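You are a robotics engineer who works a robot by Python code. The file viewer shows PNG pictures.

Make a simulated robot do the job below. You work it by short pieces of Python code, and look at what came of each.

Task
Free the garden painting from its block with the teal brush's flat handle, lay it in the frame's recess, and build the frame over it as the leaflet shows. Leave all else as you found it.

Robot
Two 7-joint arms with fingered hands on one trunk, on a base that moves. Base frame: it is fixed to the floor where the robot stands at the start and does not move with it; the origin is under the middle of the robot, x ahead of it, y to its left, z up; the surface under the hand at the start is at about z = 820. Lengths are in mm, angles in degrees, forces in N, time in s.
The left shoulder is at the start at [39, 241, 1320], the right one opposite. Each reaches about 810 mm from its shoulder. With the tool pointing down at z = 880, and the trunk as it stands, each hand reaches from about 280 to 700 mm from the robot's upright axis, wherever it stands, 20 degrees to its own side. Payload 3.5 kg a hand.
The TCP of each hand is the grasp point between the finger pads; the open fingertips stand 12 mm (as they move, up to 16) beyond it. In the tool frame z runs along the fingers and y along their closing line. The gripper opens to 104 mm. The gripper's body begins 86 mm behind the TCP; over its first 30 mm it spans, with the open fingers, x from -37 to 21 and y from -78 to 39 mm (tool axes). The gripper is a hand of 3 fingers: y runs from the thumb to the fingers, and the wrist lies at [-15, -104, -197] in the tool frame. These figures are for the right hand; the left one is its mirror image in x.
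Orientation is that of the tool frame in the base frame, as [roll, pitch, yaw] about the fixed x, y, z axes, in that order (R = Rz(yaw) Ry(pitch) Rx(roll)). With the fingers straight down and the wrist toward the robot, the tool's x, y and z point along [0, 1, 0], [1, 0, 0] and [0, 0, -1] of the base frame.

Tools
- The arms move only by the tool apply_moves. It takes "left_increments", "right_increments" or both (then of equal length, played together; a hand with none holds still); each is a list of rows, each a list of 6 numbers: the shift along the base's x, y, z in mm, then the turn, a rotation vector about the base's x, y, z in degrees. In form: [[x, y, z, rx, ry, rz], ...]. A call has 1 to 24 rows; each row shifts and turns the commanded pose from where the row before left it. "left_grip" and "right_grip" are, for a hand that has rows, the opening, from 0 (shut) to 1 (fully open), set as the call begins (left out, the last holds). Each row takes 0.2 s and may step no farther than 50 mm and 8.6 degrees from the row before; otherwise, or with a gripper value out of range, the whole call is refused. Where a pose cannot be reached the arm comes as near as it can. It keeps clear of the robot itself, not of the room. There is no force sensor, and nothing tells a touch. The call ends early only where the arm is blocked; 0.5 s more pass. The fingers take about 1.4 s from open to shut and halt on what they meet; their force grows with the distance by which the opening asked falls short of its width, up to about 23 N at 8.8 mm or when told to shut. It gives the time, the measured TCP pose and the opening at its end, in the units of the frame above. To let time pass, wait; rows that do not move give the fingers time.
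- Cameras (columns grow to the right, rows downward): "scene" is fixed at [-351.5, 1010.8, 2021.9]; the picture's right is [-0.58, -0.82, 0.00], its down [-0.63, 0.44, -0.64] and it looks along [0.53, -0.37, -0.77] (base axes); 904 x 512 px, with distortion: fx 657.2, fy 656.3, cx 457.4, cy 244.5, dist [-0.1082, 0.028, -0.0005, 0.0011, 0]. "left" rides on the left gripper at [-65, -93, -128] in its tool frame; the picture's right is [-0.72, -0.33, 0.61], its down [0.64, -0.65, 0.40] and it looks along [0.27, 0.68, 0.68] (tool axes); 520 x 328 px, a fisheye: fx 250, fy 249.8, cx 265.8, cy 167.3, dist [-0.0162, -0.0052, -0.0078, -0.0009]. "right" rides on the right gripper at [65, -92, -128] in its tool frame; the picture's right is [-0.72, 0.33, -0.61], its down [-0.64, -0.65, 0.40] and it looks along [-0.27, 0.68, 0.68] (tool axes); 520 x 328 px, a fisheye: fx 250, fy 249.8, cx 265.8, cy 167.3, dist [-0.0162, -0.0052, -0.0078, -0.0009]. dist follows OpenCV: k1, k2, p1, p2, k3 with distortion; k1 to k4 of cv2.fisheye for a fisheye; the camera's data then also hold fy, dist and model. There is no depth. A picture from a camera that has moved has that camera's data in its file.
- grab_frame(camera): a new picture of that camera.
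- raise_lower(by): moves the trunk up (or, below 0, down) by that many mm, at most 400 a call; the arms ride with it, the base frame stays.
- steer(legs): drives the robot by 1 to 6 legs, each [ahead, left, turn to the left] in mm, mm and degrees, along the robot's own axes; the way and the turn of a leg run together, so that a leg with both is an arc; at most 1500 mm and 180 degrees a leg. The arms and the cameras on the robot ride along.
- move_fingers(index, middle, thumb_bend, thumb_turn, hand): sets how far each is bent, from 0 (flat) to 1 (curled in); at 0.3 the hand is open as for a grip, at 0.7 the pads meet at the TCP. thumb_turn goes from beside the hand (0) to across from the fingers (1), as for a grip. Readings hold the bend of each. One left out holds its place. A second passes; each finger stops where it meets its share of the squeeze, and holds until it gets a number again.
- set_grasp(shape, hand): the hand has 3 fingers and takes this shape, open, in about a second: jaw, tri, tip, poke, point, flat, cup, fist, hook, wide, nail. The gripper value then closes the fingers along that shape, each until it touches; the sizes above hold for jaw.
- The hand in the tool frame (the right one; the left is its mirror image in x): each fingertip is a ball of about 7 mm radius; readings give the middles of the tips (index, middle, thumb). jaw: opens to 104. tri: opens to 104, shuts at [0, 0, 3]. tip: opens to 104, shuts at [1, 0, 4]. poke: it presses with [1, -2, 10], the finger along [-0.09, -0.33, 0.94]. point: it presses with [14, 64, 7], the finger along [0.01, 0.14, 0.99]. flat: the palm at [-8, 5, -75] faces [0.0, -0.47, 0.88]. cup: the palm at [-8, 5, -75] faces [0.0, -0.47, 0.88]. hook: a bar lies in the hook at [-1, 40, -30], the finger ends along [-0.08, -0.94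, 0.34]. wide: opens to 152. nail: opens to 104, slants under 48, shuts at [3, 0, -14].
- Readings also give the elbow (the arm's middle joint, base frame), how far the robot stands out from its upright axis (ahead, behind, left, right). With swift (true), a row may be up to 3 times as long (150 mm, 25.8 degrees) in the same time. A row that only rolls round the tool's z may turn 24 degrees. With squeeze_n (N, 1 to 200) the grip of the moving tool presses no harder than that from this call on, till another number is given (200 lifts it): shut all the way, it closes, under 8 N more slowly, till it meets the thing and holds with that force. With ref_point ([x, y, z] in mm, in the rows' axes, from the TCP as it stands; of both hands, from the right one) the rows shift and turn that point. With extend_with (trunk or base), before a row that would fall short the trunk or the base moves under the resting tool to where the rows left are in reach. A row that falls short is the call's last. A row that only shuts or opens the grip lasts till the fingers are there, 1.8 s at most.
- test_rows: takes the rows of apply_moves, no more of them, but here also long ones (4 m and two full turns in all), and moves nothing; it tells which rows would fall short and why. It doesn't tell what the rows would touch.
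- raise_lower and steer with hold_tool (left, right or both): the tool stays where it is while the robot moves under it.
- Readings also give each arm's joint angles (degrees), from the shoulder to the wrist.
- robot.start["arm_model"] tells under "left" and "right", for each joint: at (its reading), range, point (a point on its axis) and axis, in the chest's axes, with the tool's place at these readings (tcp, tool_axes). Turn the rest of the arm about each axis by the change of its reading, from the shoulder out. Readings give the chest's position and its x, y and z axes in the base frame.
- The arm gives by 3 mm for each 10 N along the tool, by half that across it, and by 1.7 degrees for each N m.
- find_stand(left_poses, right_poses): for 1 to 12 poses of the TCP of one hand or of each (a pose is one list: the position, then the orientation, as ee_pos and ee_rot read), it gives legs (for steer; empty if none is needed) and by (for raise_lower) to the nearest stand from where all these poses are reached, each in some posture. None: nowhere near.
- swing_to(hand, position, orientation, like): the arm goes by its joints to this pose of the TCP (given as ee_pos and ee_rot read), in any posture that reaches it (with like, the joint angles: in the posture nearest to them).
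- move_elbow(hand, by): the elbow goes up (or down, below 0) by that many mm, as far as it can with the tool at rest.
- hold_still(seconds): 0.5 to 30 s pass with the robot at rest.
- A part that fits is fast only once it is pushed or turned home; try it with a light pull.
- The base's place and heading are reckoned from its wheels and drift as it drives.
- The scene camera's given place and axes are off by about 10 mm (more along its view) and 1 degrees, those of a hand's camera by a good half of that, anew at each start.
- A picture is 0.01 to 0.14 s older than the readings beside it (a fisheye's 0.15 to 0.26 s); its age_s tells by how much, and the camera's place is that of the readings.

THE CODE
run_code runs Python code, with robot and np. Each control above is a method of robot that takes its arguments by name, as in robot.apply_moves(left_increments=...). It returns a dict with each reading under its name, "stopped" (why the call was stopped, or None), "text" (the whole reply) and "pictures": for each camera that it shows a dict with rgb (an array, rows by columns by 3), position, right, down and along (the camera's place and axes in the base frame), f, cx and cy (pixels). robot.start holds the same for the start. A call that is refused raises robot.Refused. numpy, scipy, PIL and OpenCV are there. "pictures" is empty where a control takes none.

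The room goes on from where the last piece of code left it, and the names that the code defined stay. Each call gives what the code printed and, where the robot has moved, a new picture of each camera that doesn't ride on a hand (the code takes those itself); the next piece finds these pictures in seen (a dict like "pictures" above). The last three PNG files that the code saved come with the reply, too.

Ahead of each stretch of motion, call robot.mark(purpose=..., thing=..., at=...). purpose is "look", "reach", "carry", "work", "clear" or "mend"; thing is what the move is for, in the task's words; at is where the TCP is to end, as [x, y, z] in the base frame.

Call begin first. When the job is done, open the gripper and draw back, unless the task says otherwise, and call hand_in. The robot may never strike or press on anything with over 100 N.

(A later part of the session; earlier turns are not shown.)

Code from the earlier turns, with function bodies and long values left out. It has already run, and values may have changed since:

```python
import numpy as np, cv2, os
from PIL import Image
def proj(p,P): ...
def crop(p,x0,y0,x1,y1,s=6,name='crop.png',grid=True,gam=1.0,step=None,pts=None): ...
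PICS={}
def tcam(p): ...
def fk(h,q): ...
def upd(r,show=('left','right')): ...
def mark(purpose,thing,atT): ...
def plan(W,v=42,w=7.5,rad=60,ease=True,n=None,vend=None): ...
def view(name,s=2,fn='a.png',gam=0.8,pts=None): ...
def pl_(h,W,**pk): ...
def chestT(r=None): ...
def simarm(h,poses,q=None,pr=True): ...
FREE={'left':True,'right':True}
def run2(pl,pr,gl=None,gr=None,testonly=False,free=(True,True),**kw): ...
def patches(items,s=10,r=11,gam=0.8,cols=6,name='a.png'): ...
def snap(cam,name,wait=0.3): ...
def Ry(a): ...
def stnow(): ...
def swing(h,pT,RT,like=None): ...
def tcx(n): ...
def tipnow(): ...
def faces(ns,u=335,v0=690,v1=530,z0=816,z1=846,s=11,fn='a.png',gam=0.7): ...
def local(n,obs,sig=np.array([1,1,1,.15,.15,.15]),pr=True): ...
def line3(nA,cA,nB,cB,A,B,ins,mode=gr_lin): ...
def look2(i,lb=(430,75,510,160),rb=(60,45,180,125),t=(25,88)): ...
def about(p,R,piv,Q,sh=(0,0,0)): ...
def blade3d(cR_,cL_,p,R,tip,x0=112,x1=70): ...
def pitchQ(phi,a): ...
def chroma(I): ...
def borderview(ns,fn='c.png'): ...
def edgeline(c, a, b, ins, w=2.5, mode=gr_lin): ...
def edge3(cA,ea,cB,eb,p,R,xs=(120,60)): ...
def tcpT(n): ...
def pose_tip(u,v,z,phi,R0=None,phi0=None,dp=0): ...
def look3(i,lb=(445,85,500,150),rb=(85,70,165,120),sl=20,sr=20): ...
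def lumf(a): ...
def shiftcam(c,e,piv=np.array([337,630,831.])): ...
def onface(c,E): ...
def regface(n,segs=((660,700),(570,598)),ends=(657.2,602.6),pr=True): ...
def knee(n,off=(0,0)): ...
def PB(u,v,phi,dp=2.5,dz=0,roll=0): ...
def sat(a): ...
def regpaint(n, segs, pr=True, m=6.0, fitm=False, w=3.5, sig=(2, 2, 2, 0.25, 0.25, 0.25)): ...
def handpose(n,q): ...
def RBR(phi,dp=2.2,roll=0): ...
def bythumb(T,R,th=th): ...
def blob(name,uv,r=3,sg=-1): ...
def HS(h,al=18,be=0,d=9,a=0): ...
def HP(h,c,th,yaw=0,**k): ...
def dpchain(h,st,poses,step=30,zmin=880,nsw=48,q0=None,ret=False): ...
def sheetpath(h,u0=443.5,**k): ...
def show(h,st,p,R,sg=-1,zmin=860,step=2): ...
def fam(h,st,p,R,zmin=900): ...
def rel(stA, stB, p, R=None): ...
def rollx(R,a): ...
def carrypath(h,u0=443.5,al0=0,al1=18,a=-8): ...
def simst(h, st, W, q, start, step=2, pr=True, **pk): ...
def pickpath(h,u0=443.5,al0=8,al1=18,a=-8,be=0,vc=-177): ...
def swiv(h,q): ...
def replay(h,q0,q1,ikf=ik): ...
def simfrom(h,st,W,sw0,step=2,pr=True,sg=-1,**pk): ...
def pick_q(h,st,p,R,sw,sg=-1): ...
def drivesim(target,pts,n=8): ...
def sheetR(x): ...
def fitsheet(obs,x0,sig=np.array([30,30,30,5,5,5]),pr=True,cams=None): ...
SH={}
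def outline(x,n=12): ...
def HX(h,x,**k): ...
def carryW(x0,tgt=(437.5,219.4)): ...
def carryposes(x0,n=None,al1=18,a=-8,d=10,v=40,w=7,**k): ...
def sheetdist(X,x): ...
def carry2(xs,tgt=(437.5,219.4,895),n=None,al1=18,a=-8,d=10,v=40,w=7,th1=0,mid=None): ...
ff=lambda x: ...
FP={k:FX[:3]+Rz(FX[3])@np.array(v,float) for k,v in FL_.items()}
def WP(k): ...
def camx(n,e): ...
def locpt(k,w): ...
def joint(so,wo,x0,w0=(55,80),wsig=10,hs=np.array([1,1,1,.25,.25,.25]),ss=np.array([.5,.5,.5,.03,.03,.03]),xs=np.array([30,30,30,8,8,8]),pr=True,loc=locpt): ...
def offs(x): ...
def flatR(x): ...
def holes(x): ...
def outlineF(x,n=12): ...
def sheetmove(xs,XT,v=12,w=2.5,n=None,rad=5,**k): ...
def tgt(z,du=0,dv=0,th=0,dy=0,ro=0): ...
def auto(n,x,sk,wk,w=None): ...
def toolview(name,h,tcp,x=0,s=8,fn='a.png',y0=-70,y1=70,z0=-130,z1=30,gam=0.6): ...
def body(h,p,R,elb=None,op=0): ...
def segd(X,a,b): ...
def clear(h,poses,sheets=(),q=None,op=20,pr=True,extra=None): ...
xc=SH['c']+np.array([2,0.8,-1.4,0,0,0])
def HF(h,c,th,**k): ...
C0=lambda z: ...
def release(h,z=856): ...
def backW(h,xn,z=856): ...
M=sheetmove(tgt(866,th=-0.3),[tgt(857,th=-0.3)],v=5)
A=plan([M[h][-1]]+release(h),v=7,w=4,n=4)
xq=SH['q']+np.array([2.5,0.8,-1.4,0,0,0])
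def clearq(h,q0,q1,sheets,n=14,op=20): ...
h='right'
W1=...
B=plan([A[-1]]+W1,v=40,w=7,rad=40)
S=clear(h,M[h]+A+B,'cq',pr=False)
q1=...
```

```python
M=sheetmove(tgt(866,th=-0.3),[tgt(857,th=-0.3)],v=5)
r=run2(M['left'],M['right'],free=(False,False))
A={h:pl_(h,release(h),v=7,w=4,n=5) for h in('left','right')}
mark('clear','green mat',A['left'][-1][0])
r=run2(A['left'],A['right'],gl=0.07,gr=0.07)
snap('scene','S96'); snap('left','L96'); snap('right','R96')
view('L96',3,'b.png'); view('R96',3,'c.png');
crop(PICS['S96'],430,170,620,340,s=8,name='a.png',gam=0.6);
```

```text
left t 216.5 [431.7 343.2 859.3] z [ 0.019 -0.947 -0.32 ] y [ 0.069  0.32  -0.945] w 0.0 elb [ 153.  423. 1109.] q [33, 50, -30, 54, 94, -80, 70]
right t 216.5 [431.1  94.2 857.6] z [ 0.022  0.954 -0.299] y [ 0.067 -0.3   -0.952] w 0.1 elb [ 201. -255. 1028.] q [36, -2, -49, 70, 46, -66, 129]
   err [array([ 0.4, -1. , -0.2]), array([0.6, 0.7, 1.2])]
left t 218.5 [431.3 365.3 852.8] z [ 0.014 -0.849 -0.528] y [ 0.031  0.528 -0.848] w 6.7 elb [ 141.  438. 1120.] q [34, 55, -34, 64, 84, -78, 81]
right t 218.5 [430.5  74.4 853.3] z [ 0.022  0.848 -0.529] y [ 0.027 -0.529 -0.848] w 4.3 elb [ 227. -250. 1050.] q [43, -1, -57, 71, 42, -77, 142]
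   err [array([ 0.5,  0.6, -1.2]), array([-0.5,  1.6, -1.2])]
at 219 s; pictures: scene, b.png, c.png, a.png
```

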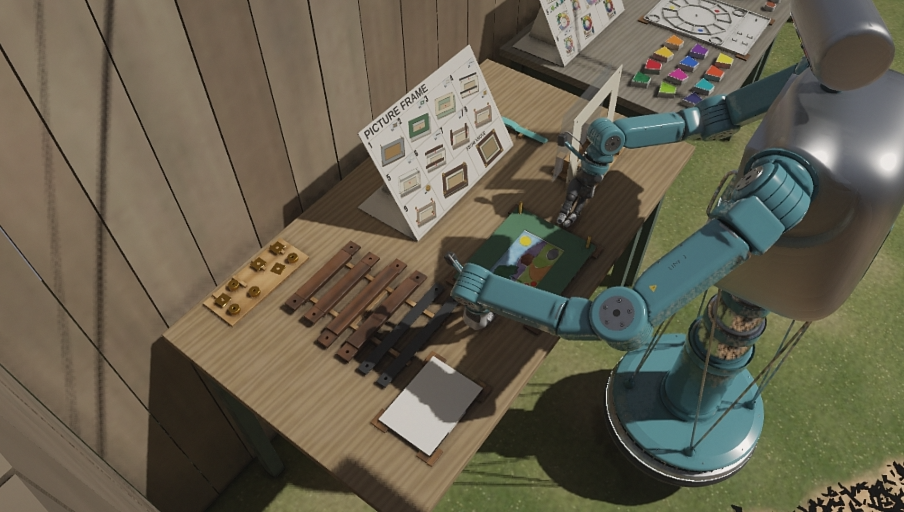

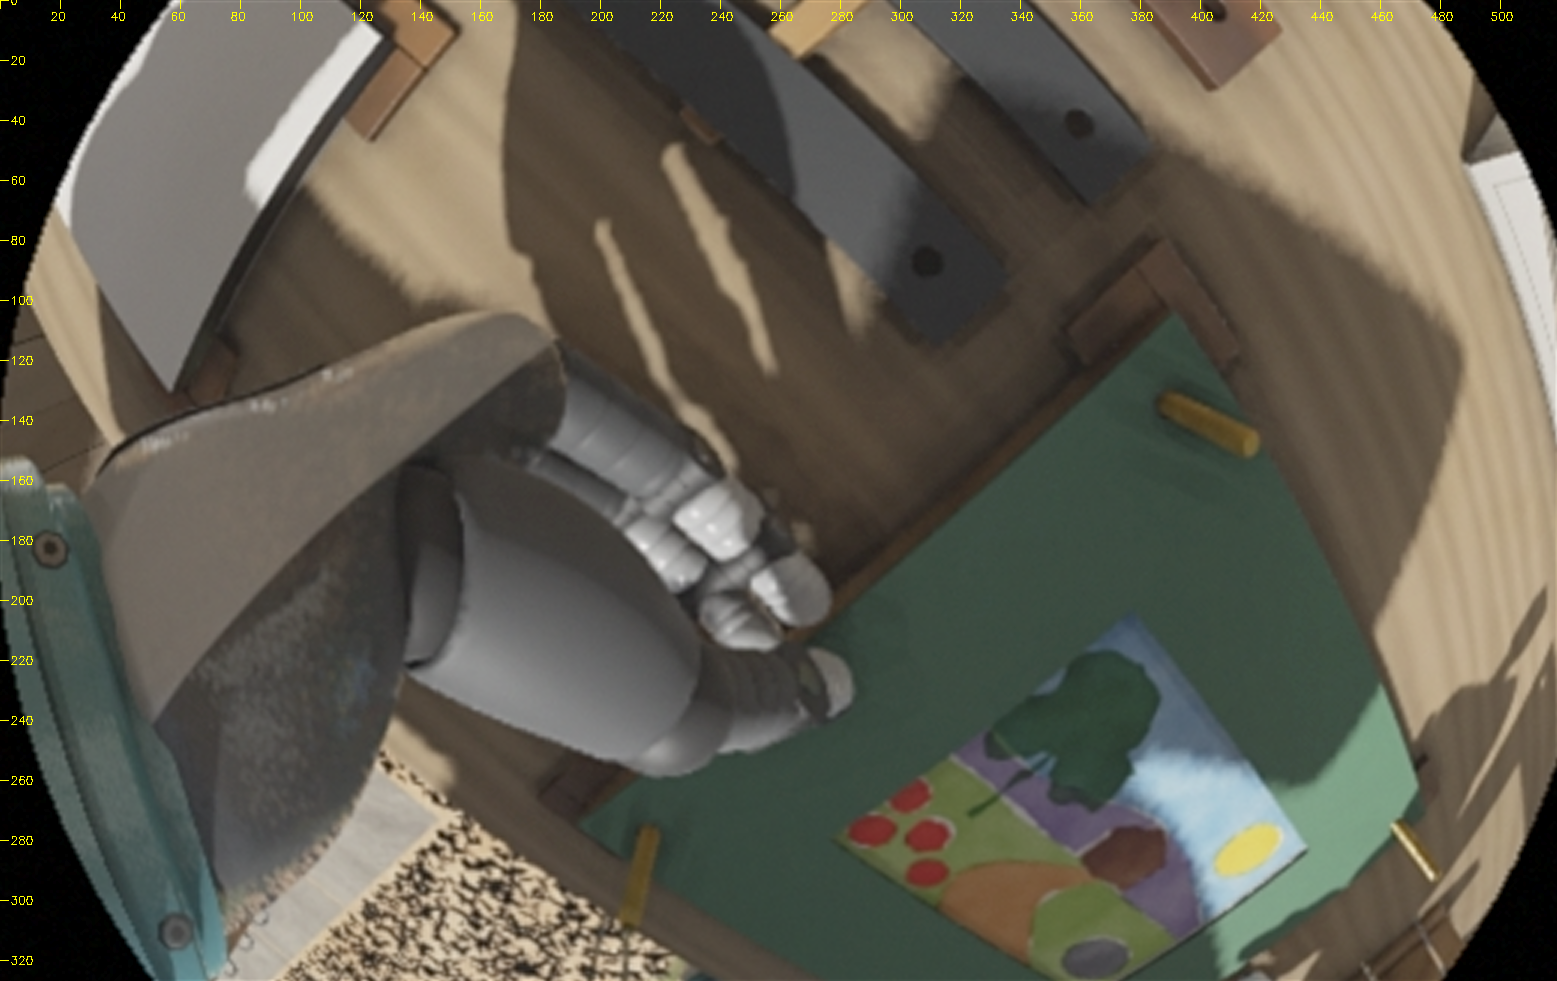

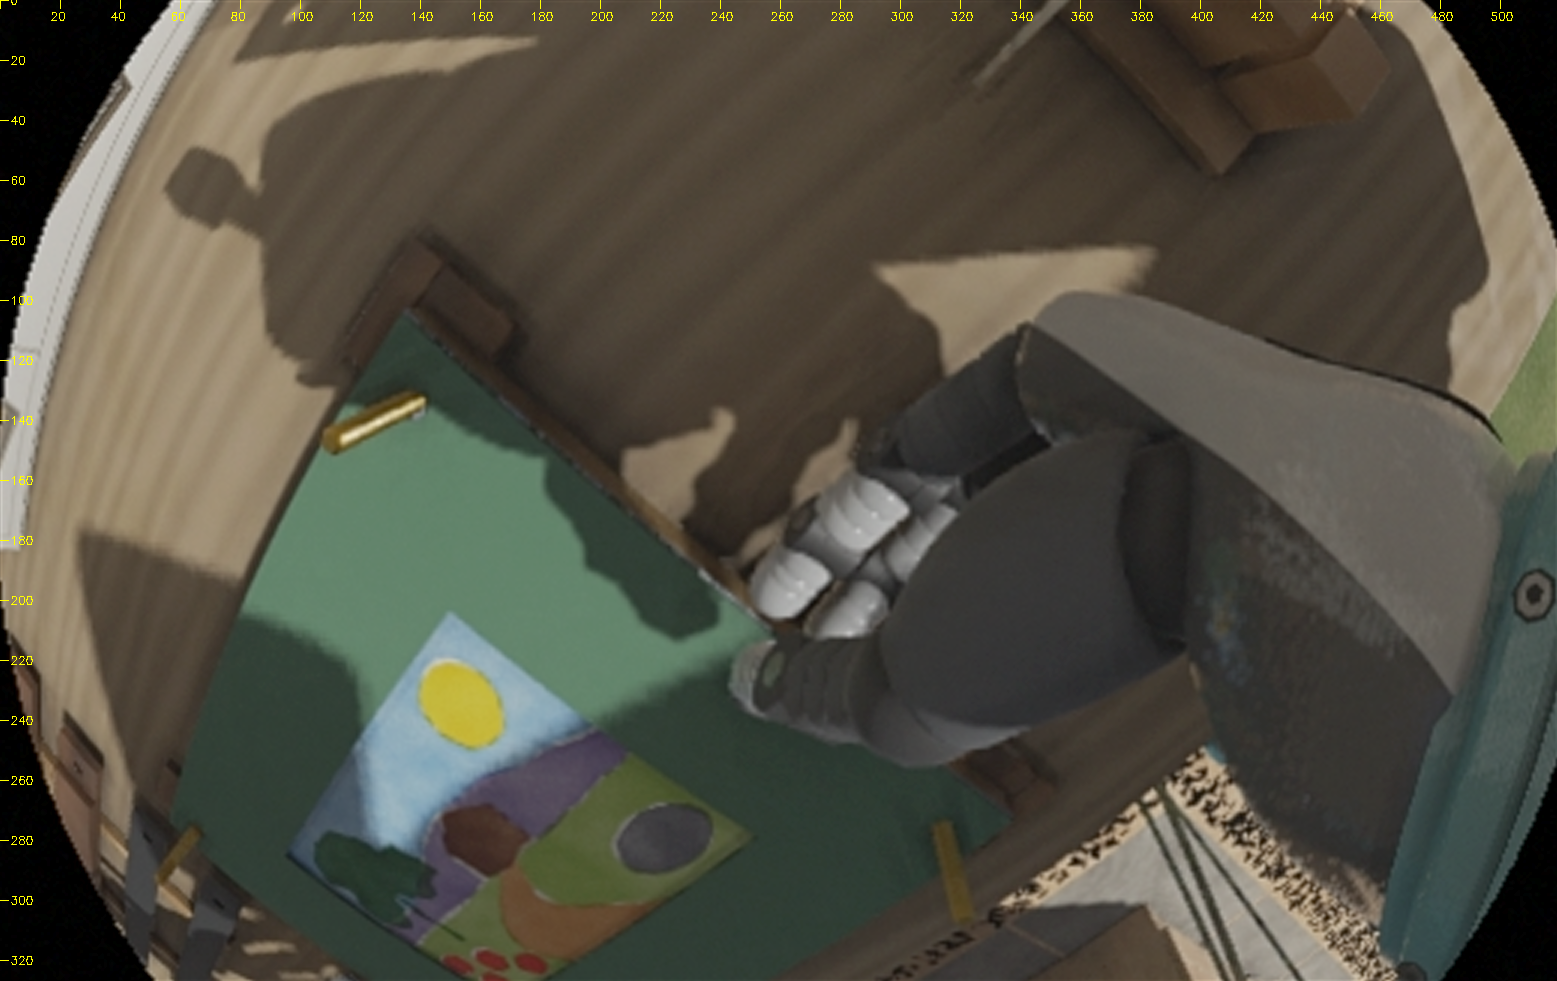

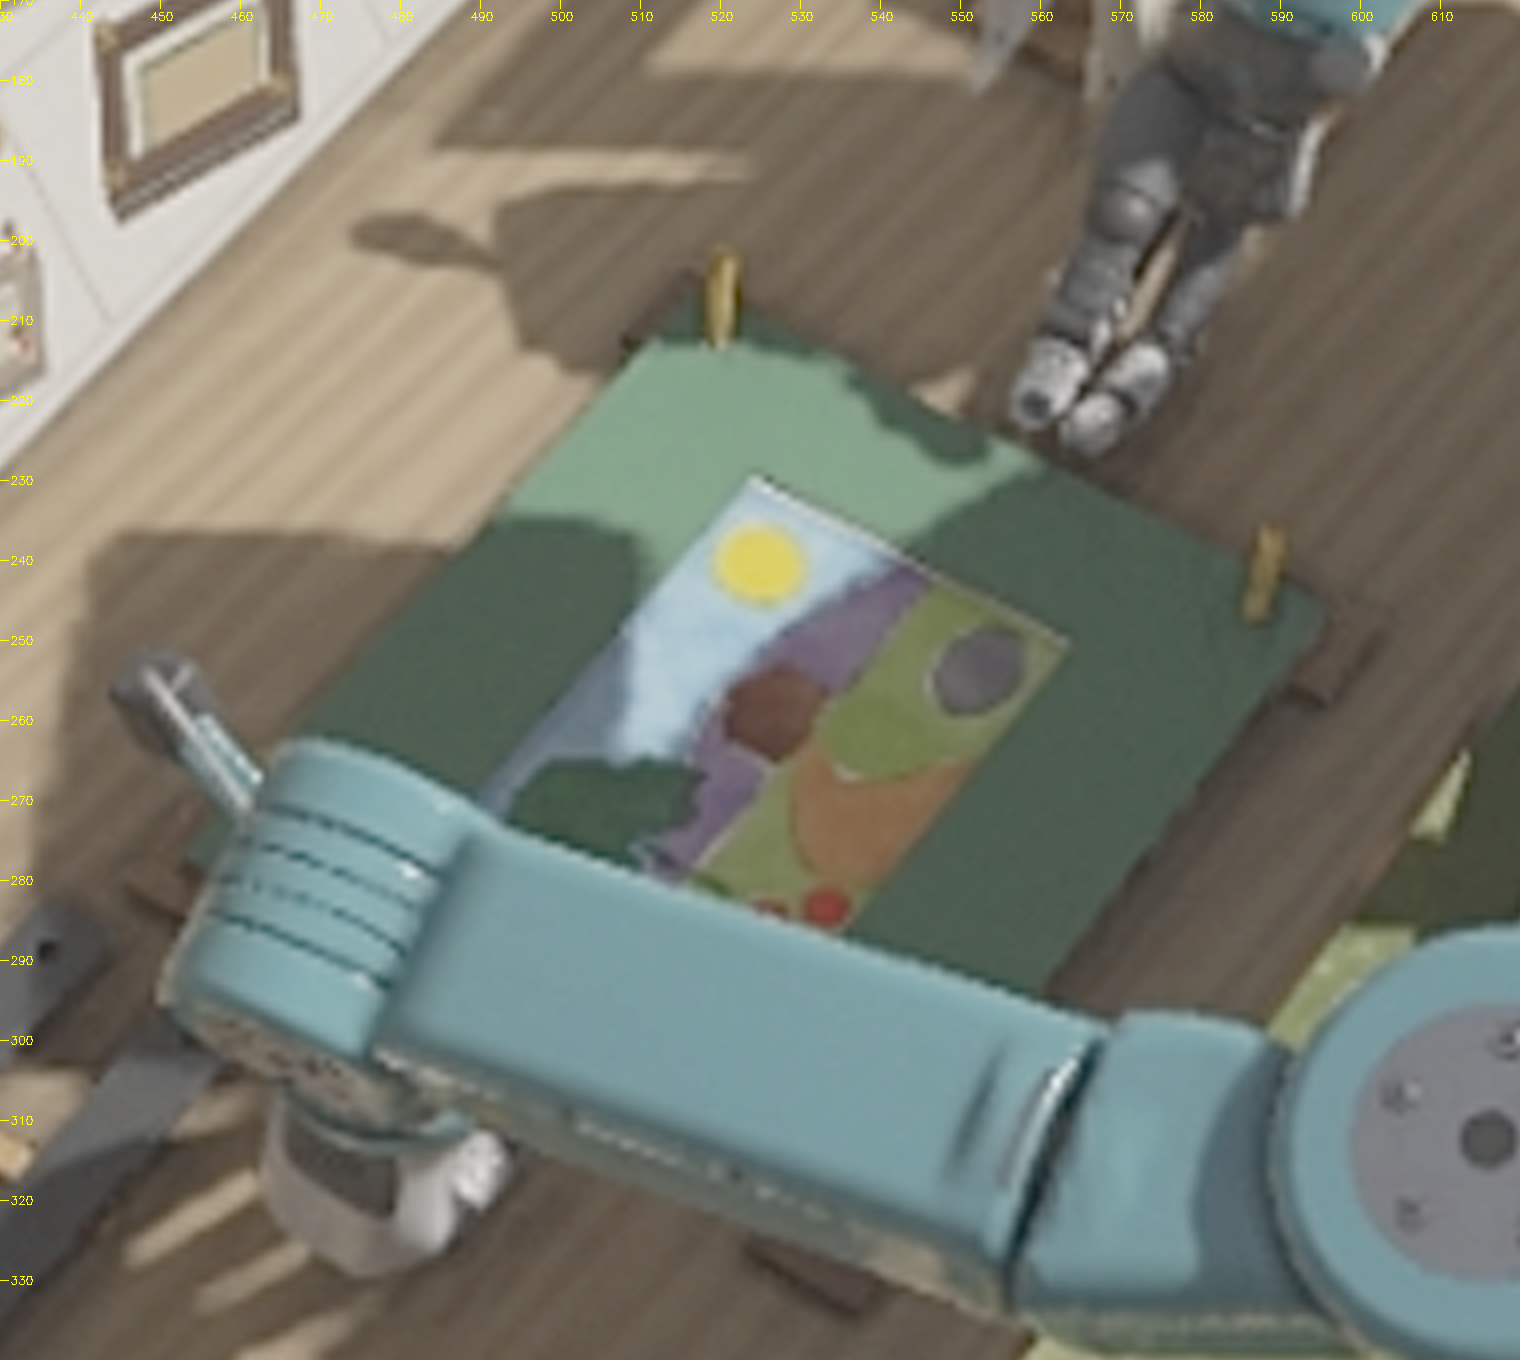

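```python
BL_=pl_('left',backW('left',xc),v=42,w=7.5,rad=40); BR_=pl_('right',W1,v=40,w=7,rad=40); print(len(BL_),len(BR_))
WL1=[HF('left',(435,219,905),5,al=30,a=-7,d=-13),HP('left',(415,170,945),20,0,al=22,a=-8,d=-15),HP('left',(410,100,960),38,0,al=14,a=-8,d=-18)]
BL_=pl_('left',WL1,n=len(BR_),rad=40)
clear('right',BR_,'cq'); clear('left',BL_,'cq')
mark('reach','cream mat',HX('left',xc,al=0,a=-8,d=10)[0])
r=run2(BL_,BR_,gl=0.24,gr=0.24)
pS=HX('right',xc+[-85,0,35,0,0,0],al=0,a=-8,d=-32)
q1=pick_q('right',stnow(),*pS,35); print(q1.round(0))
clearq('right',np.array(r['right_joint angles']),q1,'c',n=12)
```

```text
15 7
[427.  72. 873.] q [ 43   0 -57  76  42 -80 144] e 0.0 {'c': (34, 11), 'q': (40, 12), 'post': (71, 1), 'tab': (24, 1)}
[417.  64. 908.] q [ 43   3 -57  87  41 -84 148] e 0.0 {'c': (30, 12), 'q': (49, 12), 'post': (68, 1), 'tab': (59, 1)}
[399.  48. 932.] q [ 39  10 -57 101  38 -83 151] e 0.1 {'c': (46, 12), 'q': (77, 12), 'post': (74, 1), 'tab': (80, 4)}
[379.  25. 955.] q [ 35  17 -56 114  35 -80 151] e 0.1 {'c': (78, 5), 'q': (117, 5), 'post': (94, 1), 'tab': (100, 4)}
[361.  -5. 973.] q [ 31  25 -54 124  34 -76 150] e 0.1 {'c': (93, 3), 'q': (132, 3), 'post': (124, 1), 'tab': (115, 4)}
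[346. -38. 988.] q [ 26  34 -51 132  35 -68 147] e 0.1 {'c': (107, 3), 'q': (147, 3), 'post': (158, 1), 'tab': (128, 4)}
[338. -55. 996.] q [ 23  39 -49 135  35 -64 146] e 0.0 {'c': (114, 3), 'q': (154, 3), 'post': (175, 1), 'tab': (135, 4)}
[430. 366. 875.] q [ 32  58 -32  68  86 -78  83] e 0.0 {'c': (390, 2), 'q': (393, 2), 'post': (72, 1), 'tab': (26, 1)}
[424. 358. 909.] q [ 27  63 -28  78  91 -75  85] e 0.1 {'c': (384, 2), 'q': (387, 2), 'post': (67, 1), 'tab': (59, 4)}
[416. 339. 927.] q [ 17  68 -23  86  97 -66  83] e 0.1 {'c': (368, 2), 'q': (373, 2), 'post': (63, 1), 'tab': (73, 4)}
[409. 316. 940.] q [  8  71 -18  94 103 -56  80] e 0.0 {'c': (348, 2), 'q': (355, 2), 'post': (60, 4), 'tab': (83, 4)}
[406. 292. 948.] q [  1  71 -15  98 106 -48  75] e 0.0 {'c': (327, 2), 'q': (335, 2), 'post': (64, 4), 'tab': (89, 4)}
[404. 266. 953.] q [ -4  68 -12 102 108 -42  69] e 0.1 {'c': (304, 2), 'q': (314, 2), 'post': (66, 6), 'tab': (92, 4)}
[404. 253. 955.] q [ -6  66 -11 103 108 -39  66] e 0.0 {'c': (293, 2), 'q': (303, 0), 'post': (69, 6), 'tab': (94, 4)}
left t 220.4 [403.9 253.6 955. ] z [ 0.151 -0.97  -0.191] y [ 0.598  0.244 -0.764] w 24.9 elb [  37.  477. 1145.] q [-6, 67, -11, 103, 109, -39, 66]
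right t 220.4 [337.9 -54.6 996.6] z [ 0.128  0.967 -0.222] y [ 0.484 -0.256 -0.837] w 21.4 elb [ 119. -455. 1045.] q [23, 39, -48, 135, 36, -64, 145]
   err [array([-0. ,  0.7, -0.2]), array([-0.3,  0.4,  1. ])]
[  7.  29.  13.  70. 121. -77. -10.]
0.0 [338. -54. 997.] [ 0.13  0.97 -0.22] {'c': (114, 3), 'post': (175, 1), 'tab': (136, 4)} elb [ 120. -455. 1043.]
0.09 [354. -71. 976.] [ 0.05  0.96 -0.28] {'c': (96, 3), 'post': (182, 1), 'tab': (118, 4)} elb [ 117. -452. 1040.]
0.18 [366. -91. 960.] [-0.04  0.95 -0.32] {'c': (79, 5), 'post': (195, 1), 'tab': (103, 4)} elb [ 113. -450. 1038.]
0.27 [ 376. -111.  949.] [-0.12  0.94 -0.32] {'c': (65, 5), 'post': (212, 2), 'tab': (92, 4)} elb [ 109. -448. 1035.]
0.36 [ 383. -132.  943.] [-0.19  0.94 -0.3 ] {'c': (53, 5), 'post': (232, 2), 'tab': (85, 4)} elb [ 105. -446. 1032.]
0.45 [ 390. -155.  941.] [-0.24  0.94 -0.25] {'c': (43, 5), 'post': (253, 0), 'tab': (82, 4)} elb [ 101. -445. 1029.]
0.55 [ 395. -180.  943.] [-0.28  0.94 -0.2 ] {'c': (35, 5), 'post': (277, 0), 'tab': (83, 4)} elb [  96. -443. 1027.]
0.64 [ 400. -207.  947.] [-0.29  0.95 -0.15] {'c': (29, 5), 'post': (304, 0), 'tab': (87, 4)} elb [  90. -442. 1024.]
0.73 [ 405. -236.  952.] [-0.27  0.96 -0.1 ] {'c': (26, 5), 'post': (333, 1), 'tab': (94, 4)} elb [  85. -440. 1022.]
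0.82 [ 409. -269.  957.] [-0.23  0.97 -0.06] {'c': (27, 5), 'post': (367, 1), 'tab': (102, 4)} elb [  79. -438. 1020.]
0.91 [ 411. -306.  962.] [-0.15  0.99 -0.03] {'c': (33, 3), 'post': (404, 1), 'tab': (103, 11)} elb [  72. -437. 1018.]
1.0 [ 410. -346.  965.] [-0.04  1.   -0.  ] {'c': (58, 0), 'post': (443, 2), 'tab': (81, 11)} elb [  66. -435. 1016.]
at 220 s; pictures: scene
```

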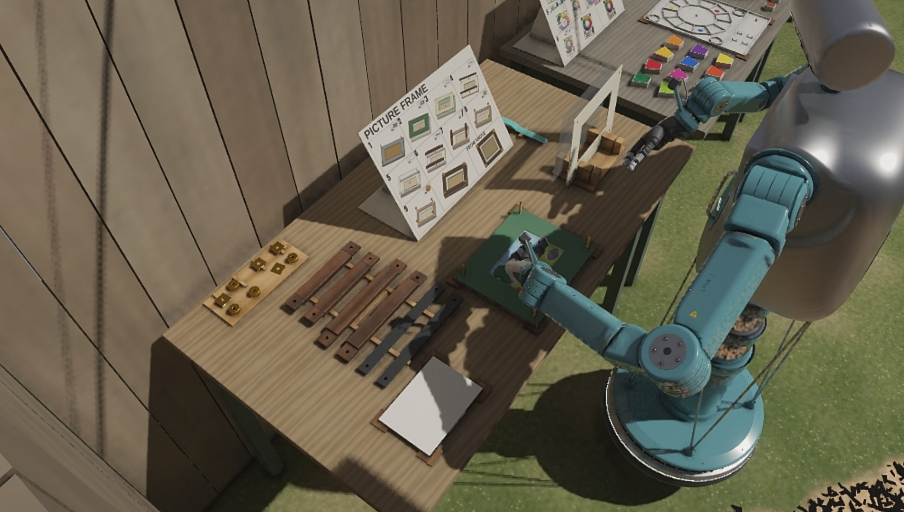

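```python
r=swing('right',*pS,like=q1)
WL2=[HP('left',(430,-50,965),68,0,al=4,a=-8,d=-25),HX('left',xc+[-10,25,8,-4,0,0],al=0,a=-8,d=-25),HX('left',xc,al=0,a=-8,d=-25)]
BL_=pl_('left',WL2,rad=40); BR_=pl_('right',[HX('right',xc+[-25,0,5,0,0,0],al=0,a=-8,d=-28),HX('right',xc,al=0,a=-8,d=-25)],n=len(BL_))
clear('right',BR_,'cq'); clear('left',BL_,'cq'); run2(BL_,BR_,testonly=True)
```

```text
right t 223.6 [ 410.1 -345.7  965.5] z [-0.035  0.999 -0.003] y [0.999 0.035 0.019] w 21.4 elb [  66. -431. 1011.] q [7, 29, 14, 70, 120, -77, -9]
[ 415. -345.  963.] q [  9  29  14  69 119 -77 -10] e 0.1 {'c': (54, 0), 'q': (93, 4), 'post': (442, 2), 'tab': (80, 11)}
[ 426. -345.  958.] q [ 11  28  12  65 119 -78 -11] e 0.0 {'c': (44, 0), 'q': (84, 4), 'post': (442, 2), 'tab': (74, 11)}
[ 436. -344.  952.] q [ 14  28  11  61 118 -79 -13] e 0.0 {'c': (35, 0), 'q': (76, 4), 'post': (440, 1), 'tab': (69, 11)}
[ 446. -343.  947.] q [ 18  28  10  56 118 -79 -15] e 0.0 {'c': (27, 0), 'q': (67, 1), 'post': (437, 1), 'tab': (64, 11)}
[ 457. -343.  942.] q [ 21  27   9  51 117 -80 -17] e 0.0 {'c': (20, 0), 'q': (57, 1), 'post': (434, 1), 'tab': (58, 11)}
[ 467. -342.  937.] q [ 25  27   8  45 116 -81 -19] e 0.0 {'c': (15, 0), 'q': (47, 1), 'post': (432, 1), 'tab': (53, 11)}
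[ 478. -341.  934.] q [ 29  26   7  39 116 -82 -22] e 0.1 {'c': (14, 0), 'q': (37, 1), 'post': (429, 1), 'tab': (50, 11)}
[ 490. -340.  931.] q [ 34  26   6  31 115 -84 -25] e 0.1 {'c': (18, 0), 'q': (28, 1), 'post': (427, 1), 'tab': (48, 11)}
[ 495. -339.  930.] q [ 37  26   5  26 114 -85 -27] e 0.1 {'c': (19, 2), 'q': (23, 1), 'post': (426, 1), 'tab': (46, 11)}
[406. 237. 955.] q [ -5  64 -12 104 107 -37  64] e 0.0 {'c': (277, 2), 'q': (286, 0), 'post': (75, 6), 'tab': (94, 4)}
[412. 204. 956.] q [ -3  58 -14 105 105 -34  58] e 0.1 {'c': (245, 0), 'q': (252, 0), 'post': (84, 8), 'tab': (95, 4)}
[417. 171. 957.] q [ -1  52 -15 105 103 -32  51] e 0.1 {'c': (211, 0), 'q': (218, 0), 'post': (93, 9), 'tab': (97, 4)}
[423. 138. 957.] q [  0  45 -16 103 104 -32  42] e 0.1 {'c': (177, 0), 'q': (185, 0), 'post': (87, 11), 'tab': (99, 4)}
[431. 107. 955.] q [  2  37 -17 100 105 -32  31] e 0.1 {'c': (143, 0), 'q': (152, 0), 'post': (73, 11), 'tab': (98, 6)}
[445.  69. 950.] q [  6  29 -18  95 105 -32  20] e 0.1 {'c': (104, 0), 'q': (111, 0), 'post': (67, 4), 'tab': (94, 6)}
[462.  32. 943.] q [  9  20 -18  88 107 -34   6] e 0.1 {'c': (65, 0), 'q': (71, 0), 'post': (54, 6), 'tab': (76, 11)}
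[476.  -1. 936.] q [ 12  11 -16  79 110 -37  -8] e 0.1 {'c': (34, 1), 'q': (35, 0), 'post': (49, 6), 'tab': (57, 11)}
[484. -19. 930.] q [ 14   7 -15  74 111 -39 -15] e 0.0 {'c': (20, 2), 'q': (17, 1), 'post': (40, 11), 'tab': (46, 11)}
9 every row is in reach
left fingertips at the last pose, as now bent (base frame): [[465.0, 138.0, 936.0], [464.0, 139.0, 919.0], [427.0, 124.0, 930.0]]
right fingertips at the last pose, as now bent (base frame): [[581.0, -149.0, 936.0], [582.0, -150.0, 919.0], [546.0, -166.0, 930.0]]
at 224 s; pictures: scene
```

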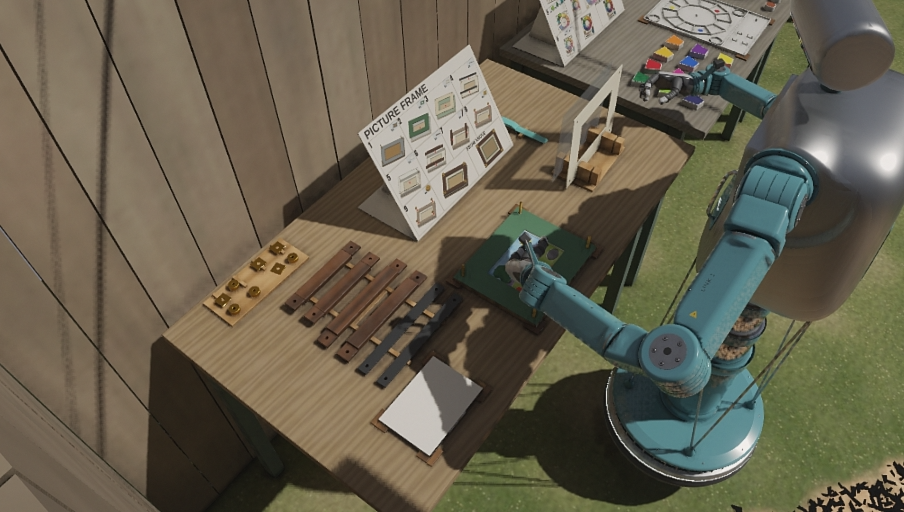

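```python
BL_=pl_('left',WL2,rad=40,v=36); BR_=pl_('right',[HX('right',xc+[-25,0,5,0,0,0],al=0,a=-8,d=-28),HX('right',xc,al=0,a=-8,d=-24)],n=len(BL_))
r=run2(BL_,BR_,gl=0.17,gr=0.17)
snap('scene','S97'); snap('left','L97'); snap('right','R97')
view('L97',3,'b.png',pts=outline(SH['c'])); view('R97',3,'c.png',pts=outline(SH['c']))
def autoS(n,x,sk,w=None,F=sheetR):
    c=tcx(n); return [(n,k,tuple(float(a) for a in proj(c,x[:3]+F(x)@locpt(k,w))[0].round(1))) for k in sk]
it=autoS('L97',SH['c'],['hTL','TL','hBL','BL','TR','hTR'])+autoS('R97',SH['c'],['hTR','TR','hBR','BR','TL','hTL'])
patches(it,s=14,r=10,name='a.png');print(it)
```

```text
left t 226.3 [483.5 -19.8 930.1] z [ 0.036 -0.999  0.001] y [0.999 0.036 0.019] w 16.9 elb [108. 226. 982.] q [14, 6, -14, 74, 110, -40, -15]
right t 226.3 [ 495.  -337.7  929.9] z [-0.038  0.999 -0.   ] y [0.999 0.038 0.016] w 17.6 elb [ 197. -417. 1059.] q [37, 26, 6, 26, 113, -85, -27]
   err [array([-0.8, -1.2,  1.2]), array([-0.4,  0.5, -0.2])]
[('L97', 'hTL', (399.1, 142.8)), ('L97', 'TL', (410.3, 117.1)), ('L97', 'hBL', (226.3, 277.9)), ('L97', 'BL', (203.0, 283.2)), ('L97', 'TR', (429.8, 211.6)), ('L97', 'hTR', (422.1, 215.8)), ('R97', 'hTR', (128.4, 139.4)), ('R97', 'TR', (116.9, 113.5)), ('R97', 'hBR', (304.4, 274.8)), ('R97', 'BR', (328.1, 279.9)), ('R97', 'TL', (100.0, 211.0)), ('R97', 'hTL', (107.6, 215.1))]
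at 226 s; pictures: scene, b.png, c.png, a.png
```

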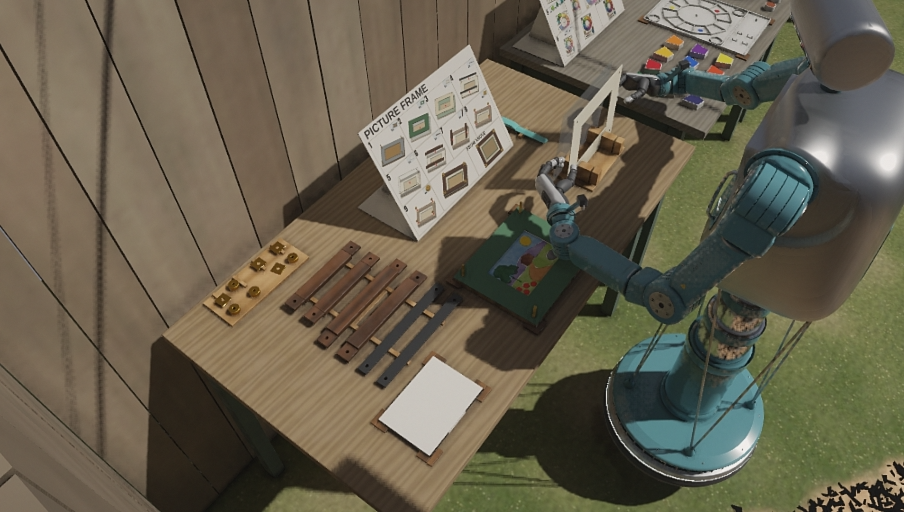

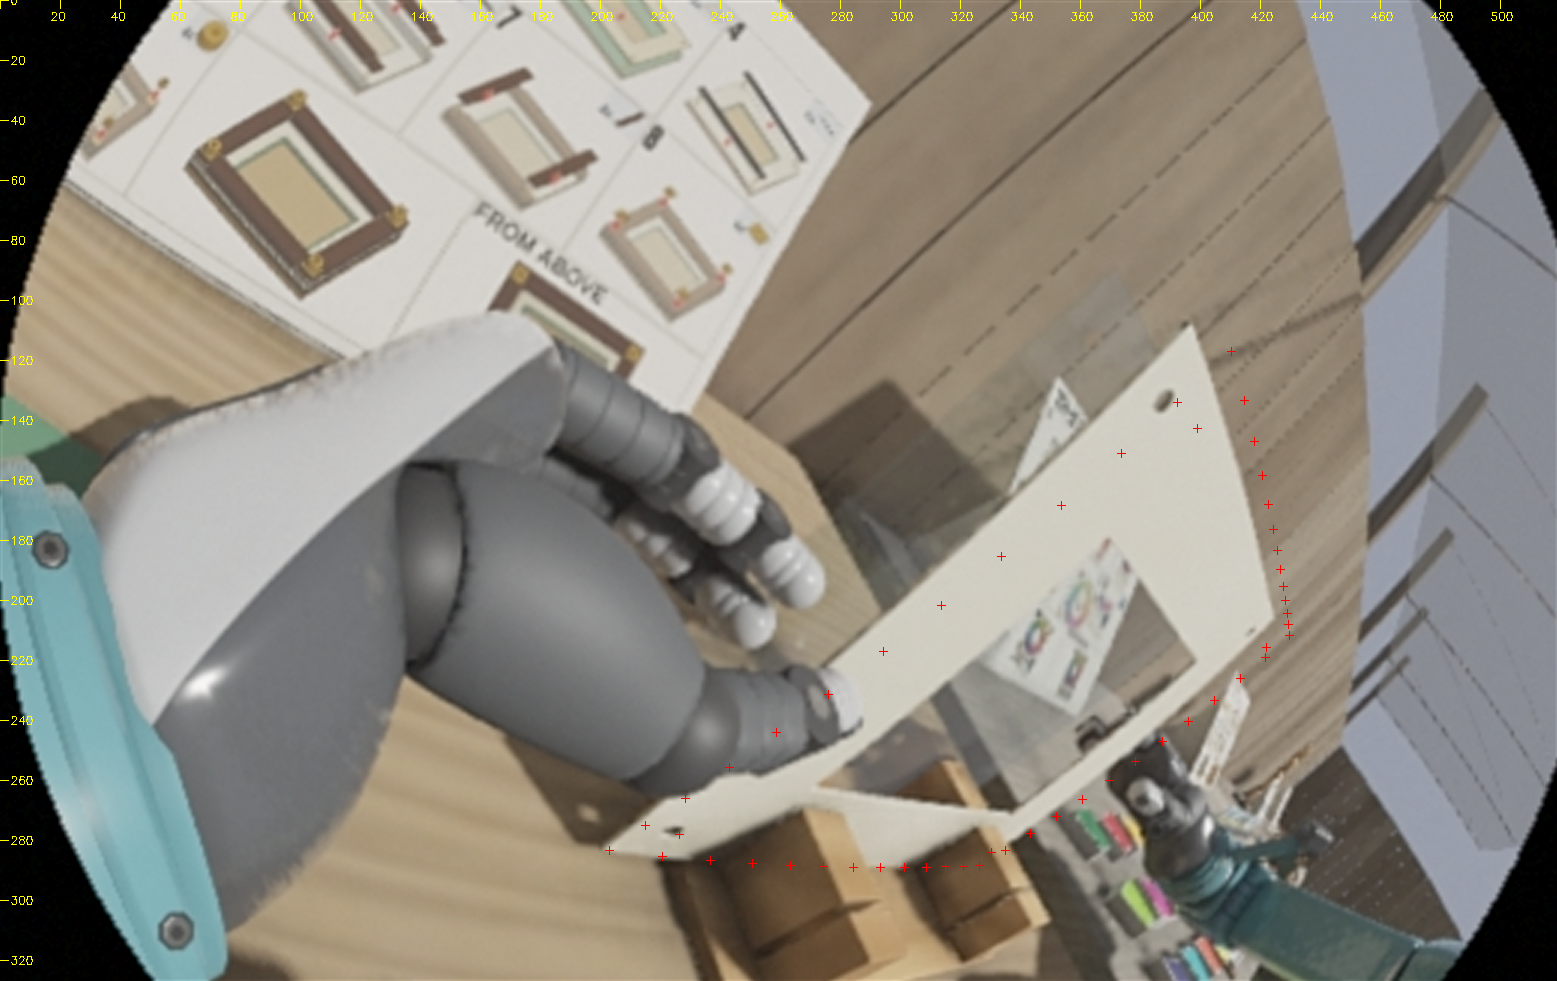

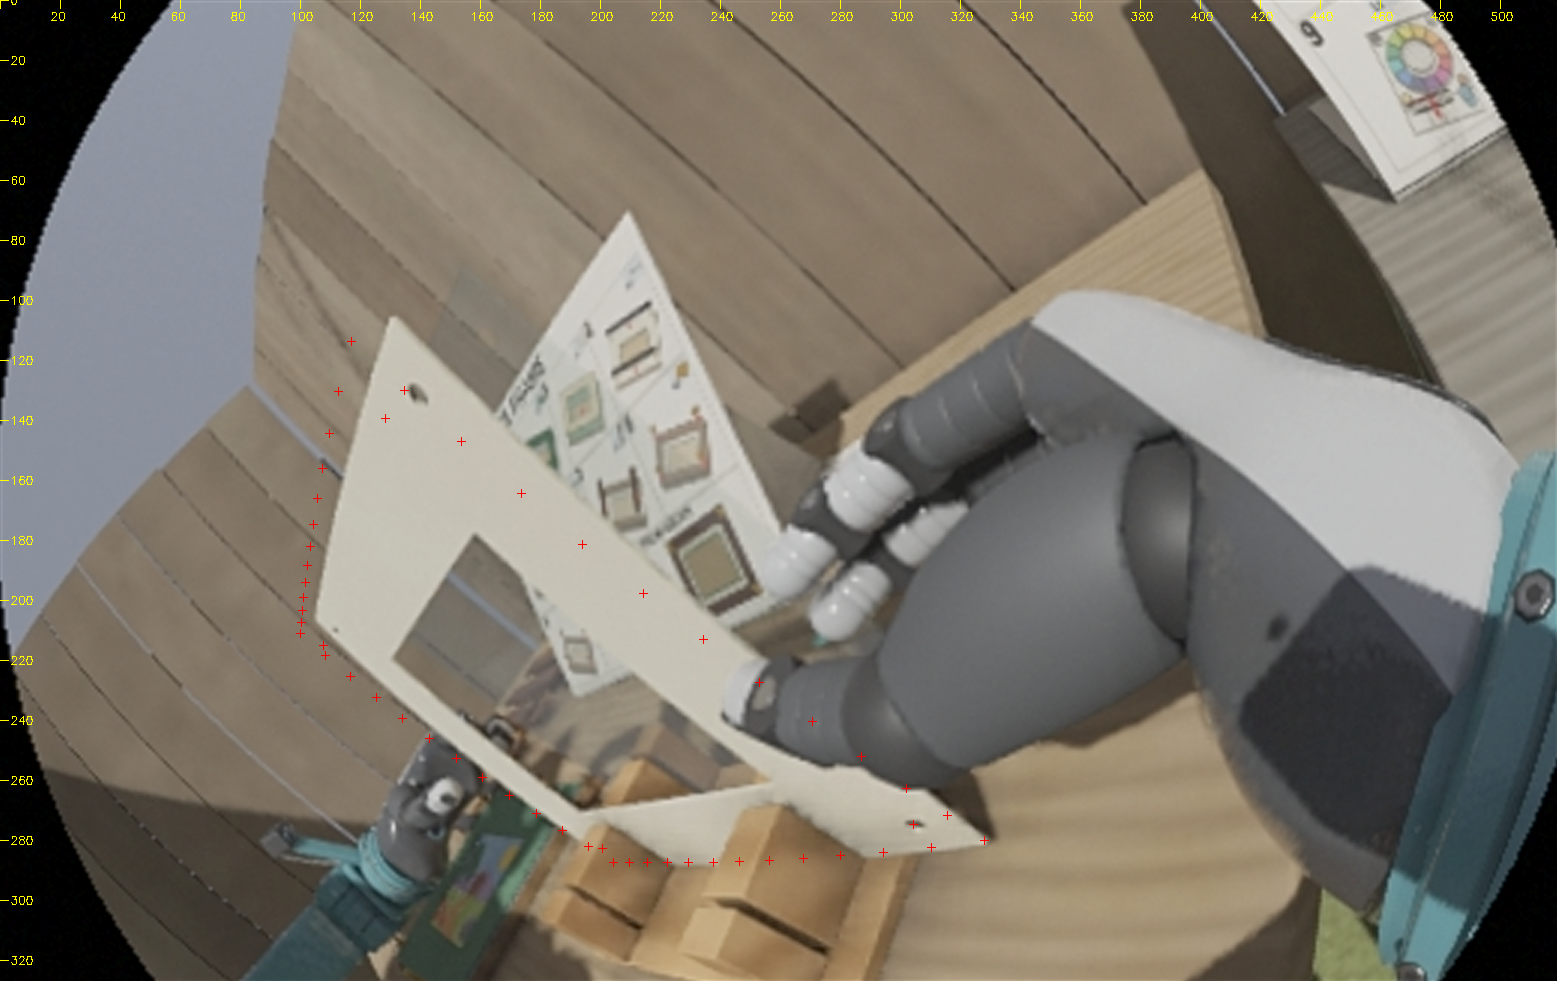

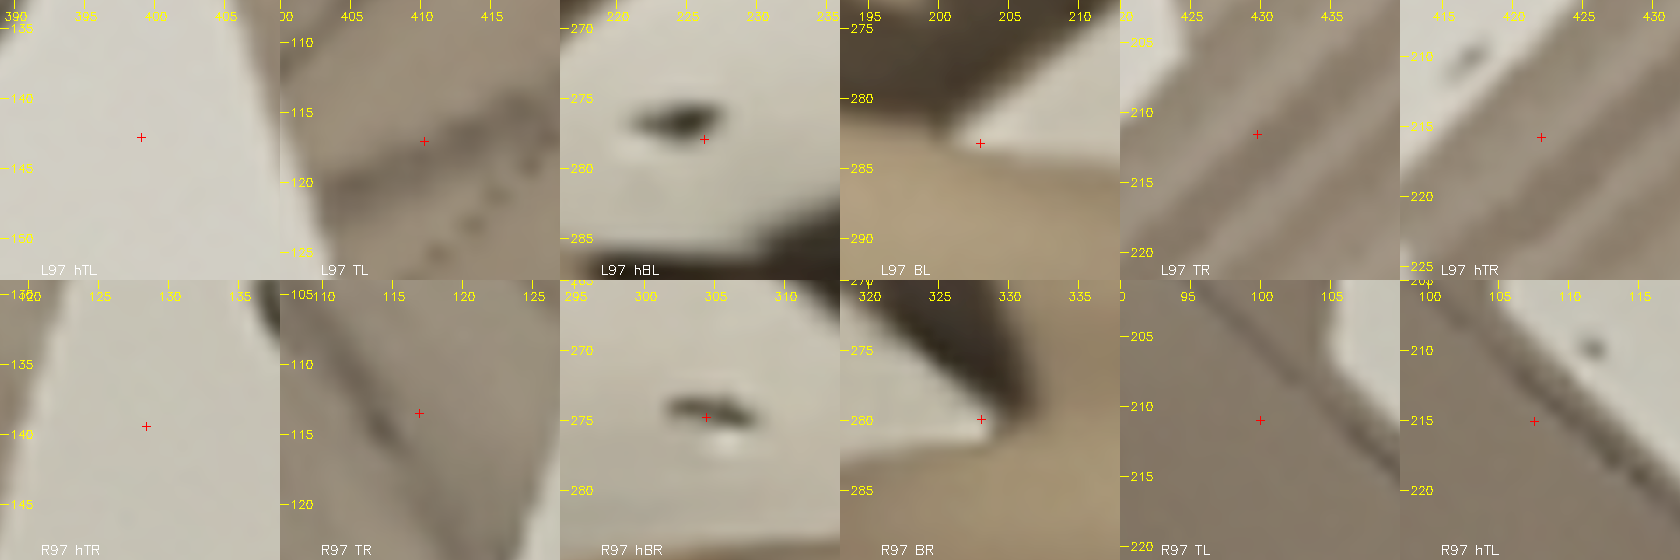

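```python
it=[('L97','hTL',(388,133.7)),('L97','TL',(396.7,107.5)),('L97','hBL',(224.3,277)),('L97','BL',(200.5,282.7)),('L97','TR',(424.8,206.2)),('L97','hTR',(416.8,210.2)),('R97','hTR',(139.3,131.3)),('R97','TR',(131,105)),('R97','hBR',(305,275.2)),('R97','BR',(329.5,281)),('R97','TL',(105,206.3)),('R97','hTL',(111.9,209.8))]
patches(it,s=14,r=10,name='a.png')
xl=fitsheet(it[:6],SH['c']); xr=fitsheet(it[6:],SH['c']); xb=fitsheet(it,SH['c'])
for x in (xl,xr,xb,SH['c']): print(HX('left',x,al=0,a=-8,d=10)[0].round(1),HX('right',x,al=0,a=-8,d=10)[0].round(1))
ims=[crop(PICS[n],550,50,650,200,s=3,name='tmp.jpg',gam=0.7,pts=proj(tcam(n),outline(SH['c'])[[0,12]])) for n in['S89','S90','S91','S92','S93','S97']]
Image.fromarray(np.hstack(ims)).save('b.png')
```

```text
[ 494.23 -177.96  938.4    87.99    2.2     0.08] sd [0.34 0.41 0.23 0.16 0.14 0.14] []
[ 493.15 -179.94  938.26   87.6     2.17   -0.1 ] sd [0.36 0.51 0.26 0.18 0.17 0.16] []
[ 494.08 -178.84  938.32   87.67    2.     -0.11] sd [0.17 0.29 0.16 0.1  0.09 0.08] [('L97', 'BL', [1.1, 0.4]), ('R97', 'BR', [-1.4, -0.4]), ('R97', 'TL', [0.1, -0.7])]
[489.2 -53.1 930.2] [ 498.8 -302.9  930.6]
[488.1 -55.  930.5] [ 497.5 -304.8  930.1]
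[489.4 -53.9 930.6] [ 498.1 -303.8  930.1]
[483.1 -54.9 931.4] [ 492.  -304.8  931.6]
at 226 s; pictures: a.png, b.png
```

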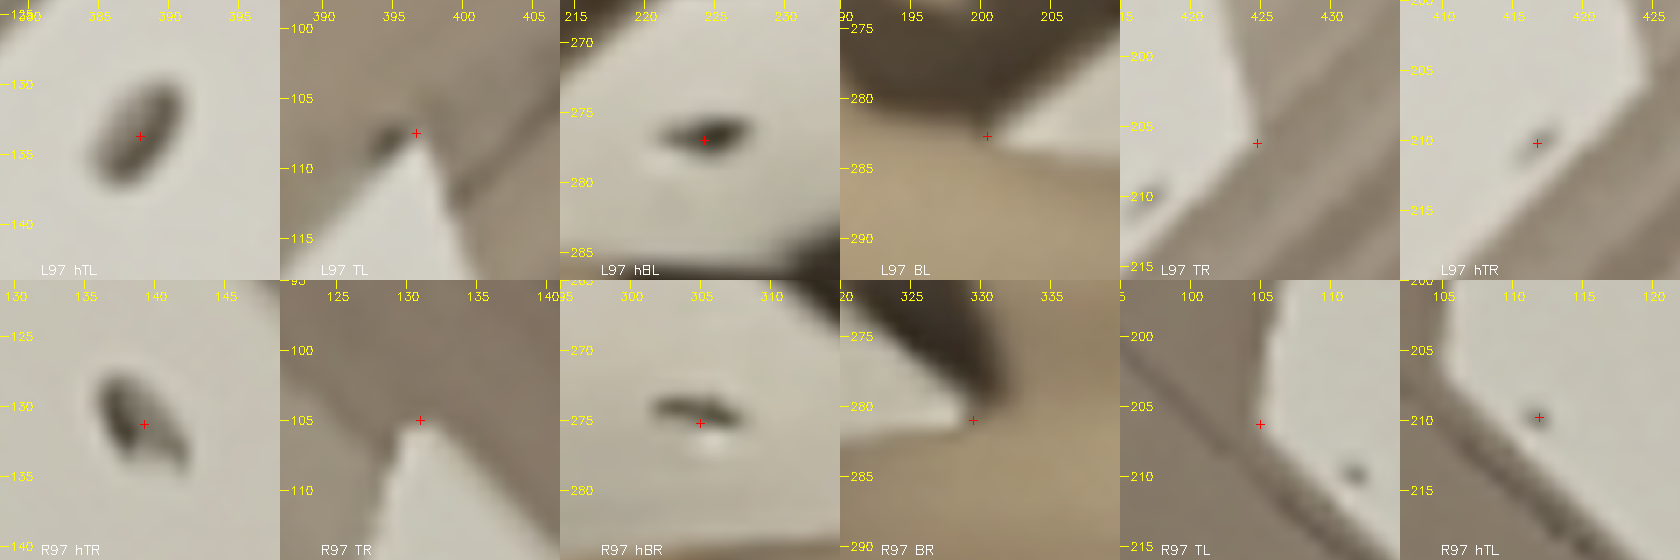

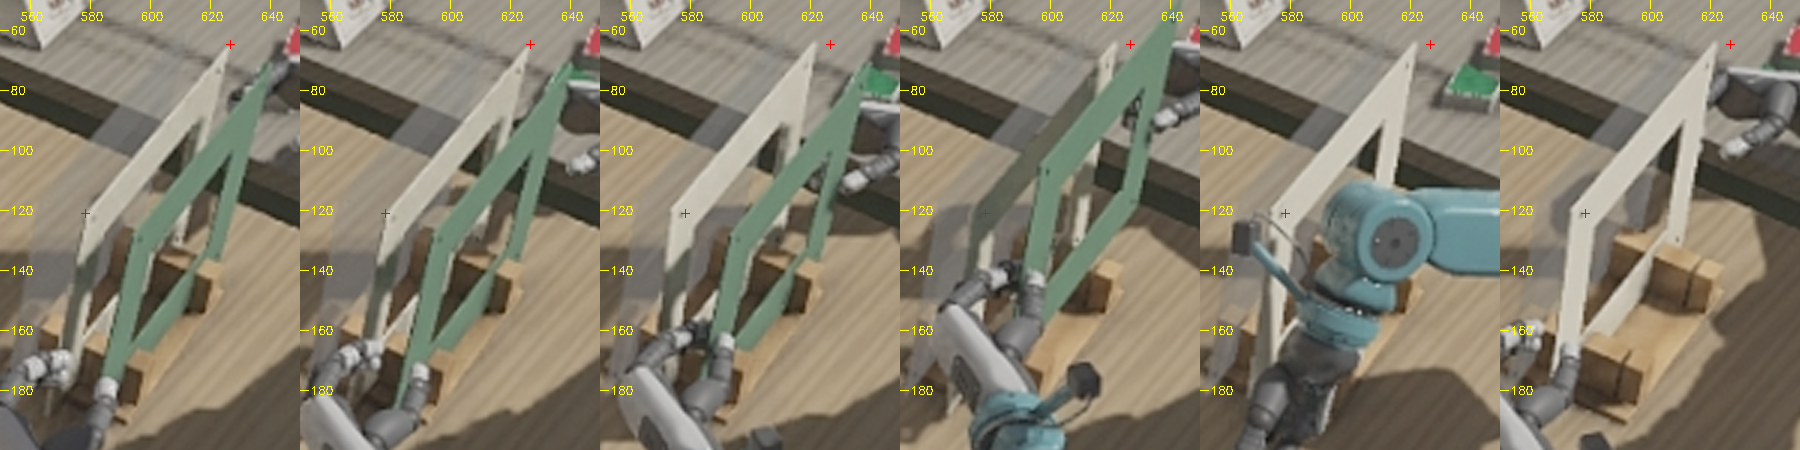

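```python
SH['c']=xb.copy()
xc=xb.copy(); xc[0]-=2.0; xc[3]=89.0
for al,a in((0,-8),(6,-2),(10,0)):
    for h in('left','right'): clear(h,[HX(h,xc,al=al,a=a,d=10)],'q',op=16)
```

```text
[488. -54. 931.] q [ 15   4 -18  73 107 -35 -11] e 0.0 {'q': (2, 3), 'post': (19, 11), 'tab': (51, 11)}
[ 496. -304.  930.] q [ 29  23   6  42 113 -77 -18] e 0.1 {'q': (7, 3), 'post': (391, 1), 'tab': (49, 11)}
[488. -54. 937.] q [ 11   3 -18  79 104 -27  -9] e 0.2 {'q': (5, 3), 'post': (11, 11), 'tab': (57, 11)}
[ 496. -304.  936.] q [ 21  22   8  56 113 -69 -13] e 0.2 {'q': (11, 3), 'post': (393, 1), 'tab': (56, 11)}
[488. -54. 939.] q [  9   3 -19  82 102 -23  -8] e 0.0 {'q': (7, 0), 'post': (7, 11), 'tab': (59, 11)}
[ 496. -304.  938.] q [ 17  21   9  62 113 -64 -11] e 0.0 {'q': (12, 0), 'post': (394, 2), 'tab': (58, 11)}
at 226 s; pictures: none, as the robot has not moved
```

```python
xc=xb.copy(); xc[0]-=3.5; xc[3]=89.7
G=dict(al=6,a=-1,d=10)
PL=pl_('left',[HX('left',xc,**G)],v=12); PR=pl_('right',[HX('right',xc,**G)],n=len(PL))
mark('reach','cream mat',PL[-1][0])
r=run2(PL,PR)
def shut2(g=0,sq=14):
    r=robot.apply_moves(left_increments=[[0]*6],right_increments=[[0]*6],left_grip=g,right_grip=g,squeeze_n=sq); FREE['left']=FREE['right']=False; return upd(r)
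r=shut2(); print(r['left_fingertips'],r['right_fingertips'])
snap('scene','S98'); snap('left','L98'); snap('right','R98')
xn=xc-[1,0,0,0,0,0]
view('L98',3,'b.png',pts=np.vstack([outline(xn),outline(SH['q'])[[0,48]]])); view('R98',3,'c.png',pts=outline(xn));
```

```text
left t 227.7 [486.6 -54.  937.3] z [ 0.141 -0.99  -0.003] y [ 0.99   0.141 -0.005] w 16.9 elb [ 93. 204. 976.] q [11, 3, -18, 80, 104, -28, -10]
right t 227.7 [ 495.  -304.   937.2] z [0.069 0.998 0.002] y [ 0.998 -0.069 -0.003] w 17.5 elb [ 129. -395. 1015.] q [21, 21, 9, 56, 113, -69, -14]
   err [array([ 0.7, -0.5, -0.9]), array([ 0.4, -0.6,  0.3])]
left t 229.9 [486.5 -55.  937.4] z [ 0.139 -0.99  -0.005] y [ 0.99   0.139 -0.006] w 0.0 elb [ 93. 204. 976.] q [11, 3, -18, 80, 103, -28, -10]
right t 229.9 [ 495.1 -304.3  937.6] z [0.068 0.998 0.002] y [ 0.998 -0.068  0.   ] w 0.1 elb [ 130. -396. 1014.] q [21, 21, 9, 56, 113, -70, -14]
[[-6.7, 4.0, 3.7], [11.5, 5.3, 2.5], [0.1, -6.8, 2.3]] [[4.9, 6.0, 4.6], [-10.8, 5.7, 3.7], [-0.3, -6.2, 2.1]]
at 230 s; pictures: scene, b.png, c.png
```

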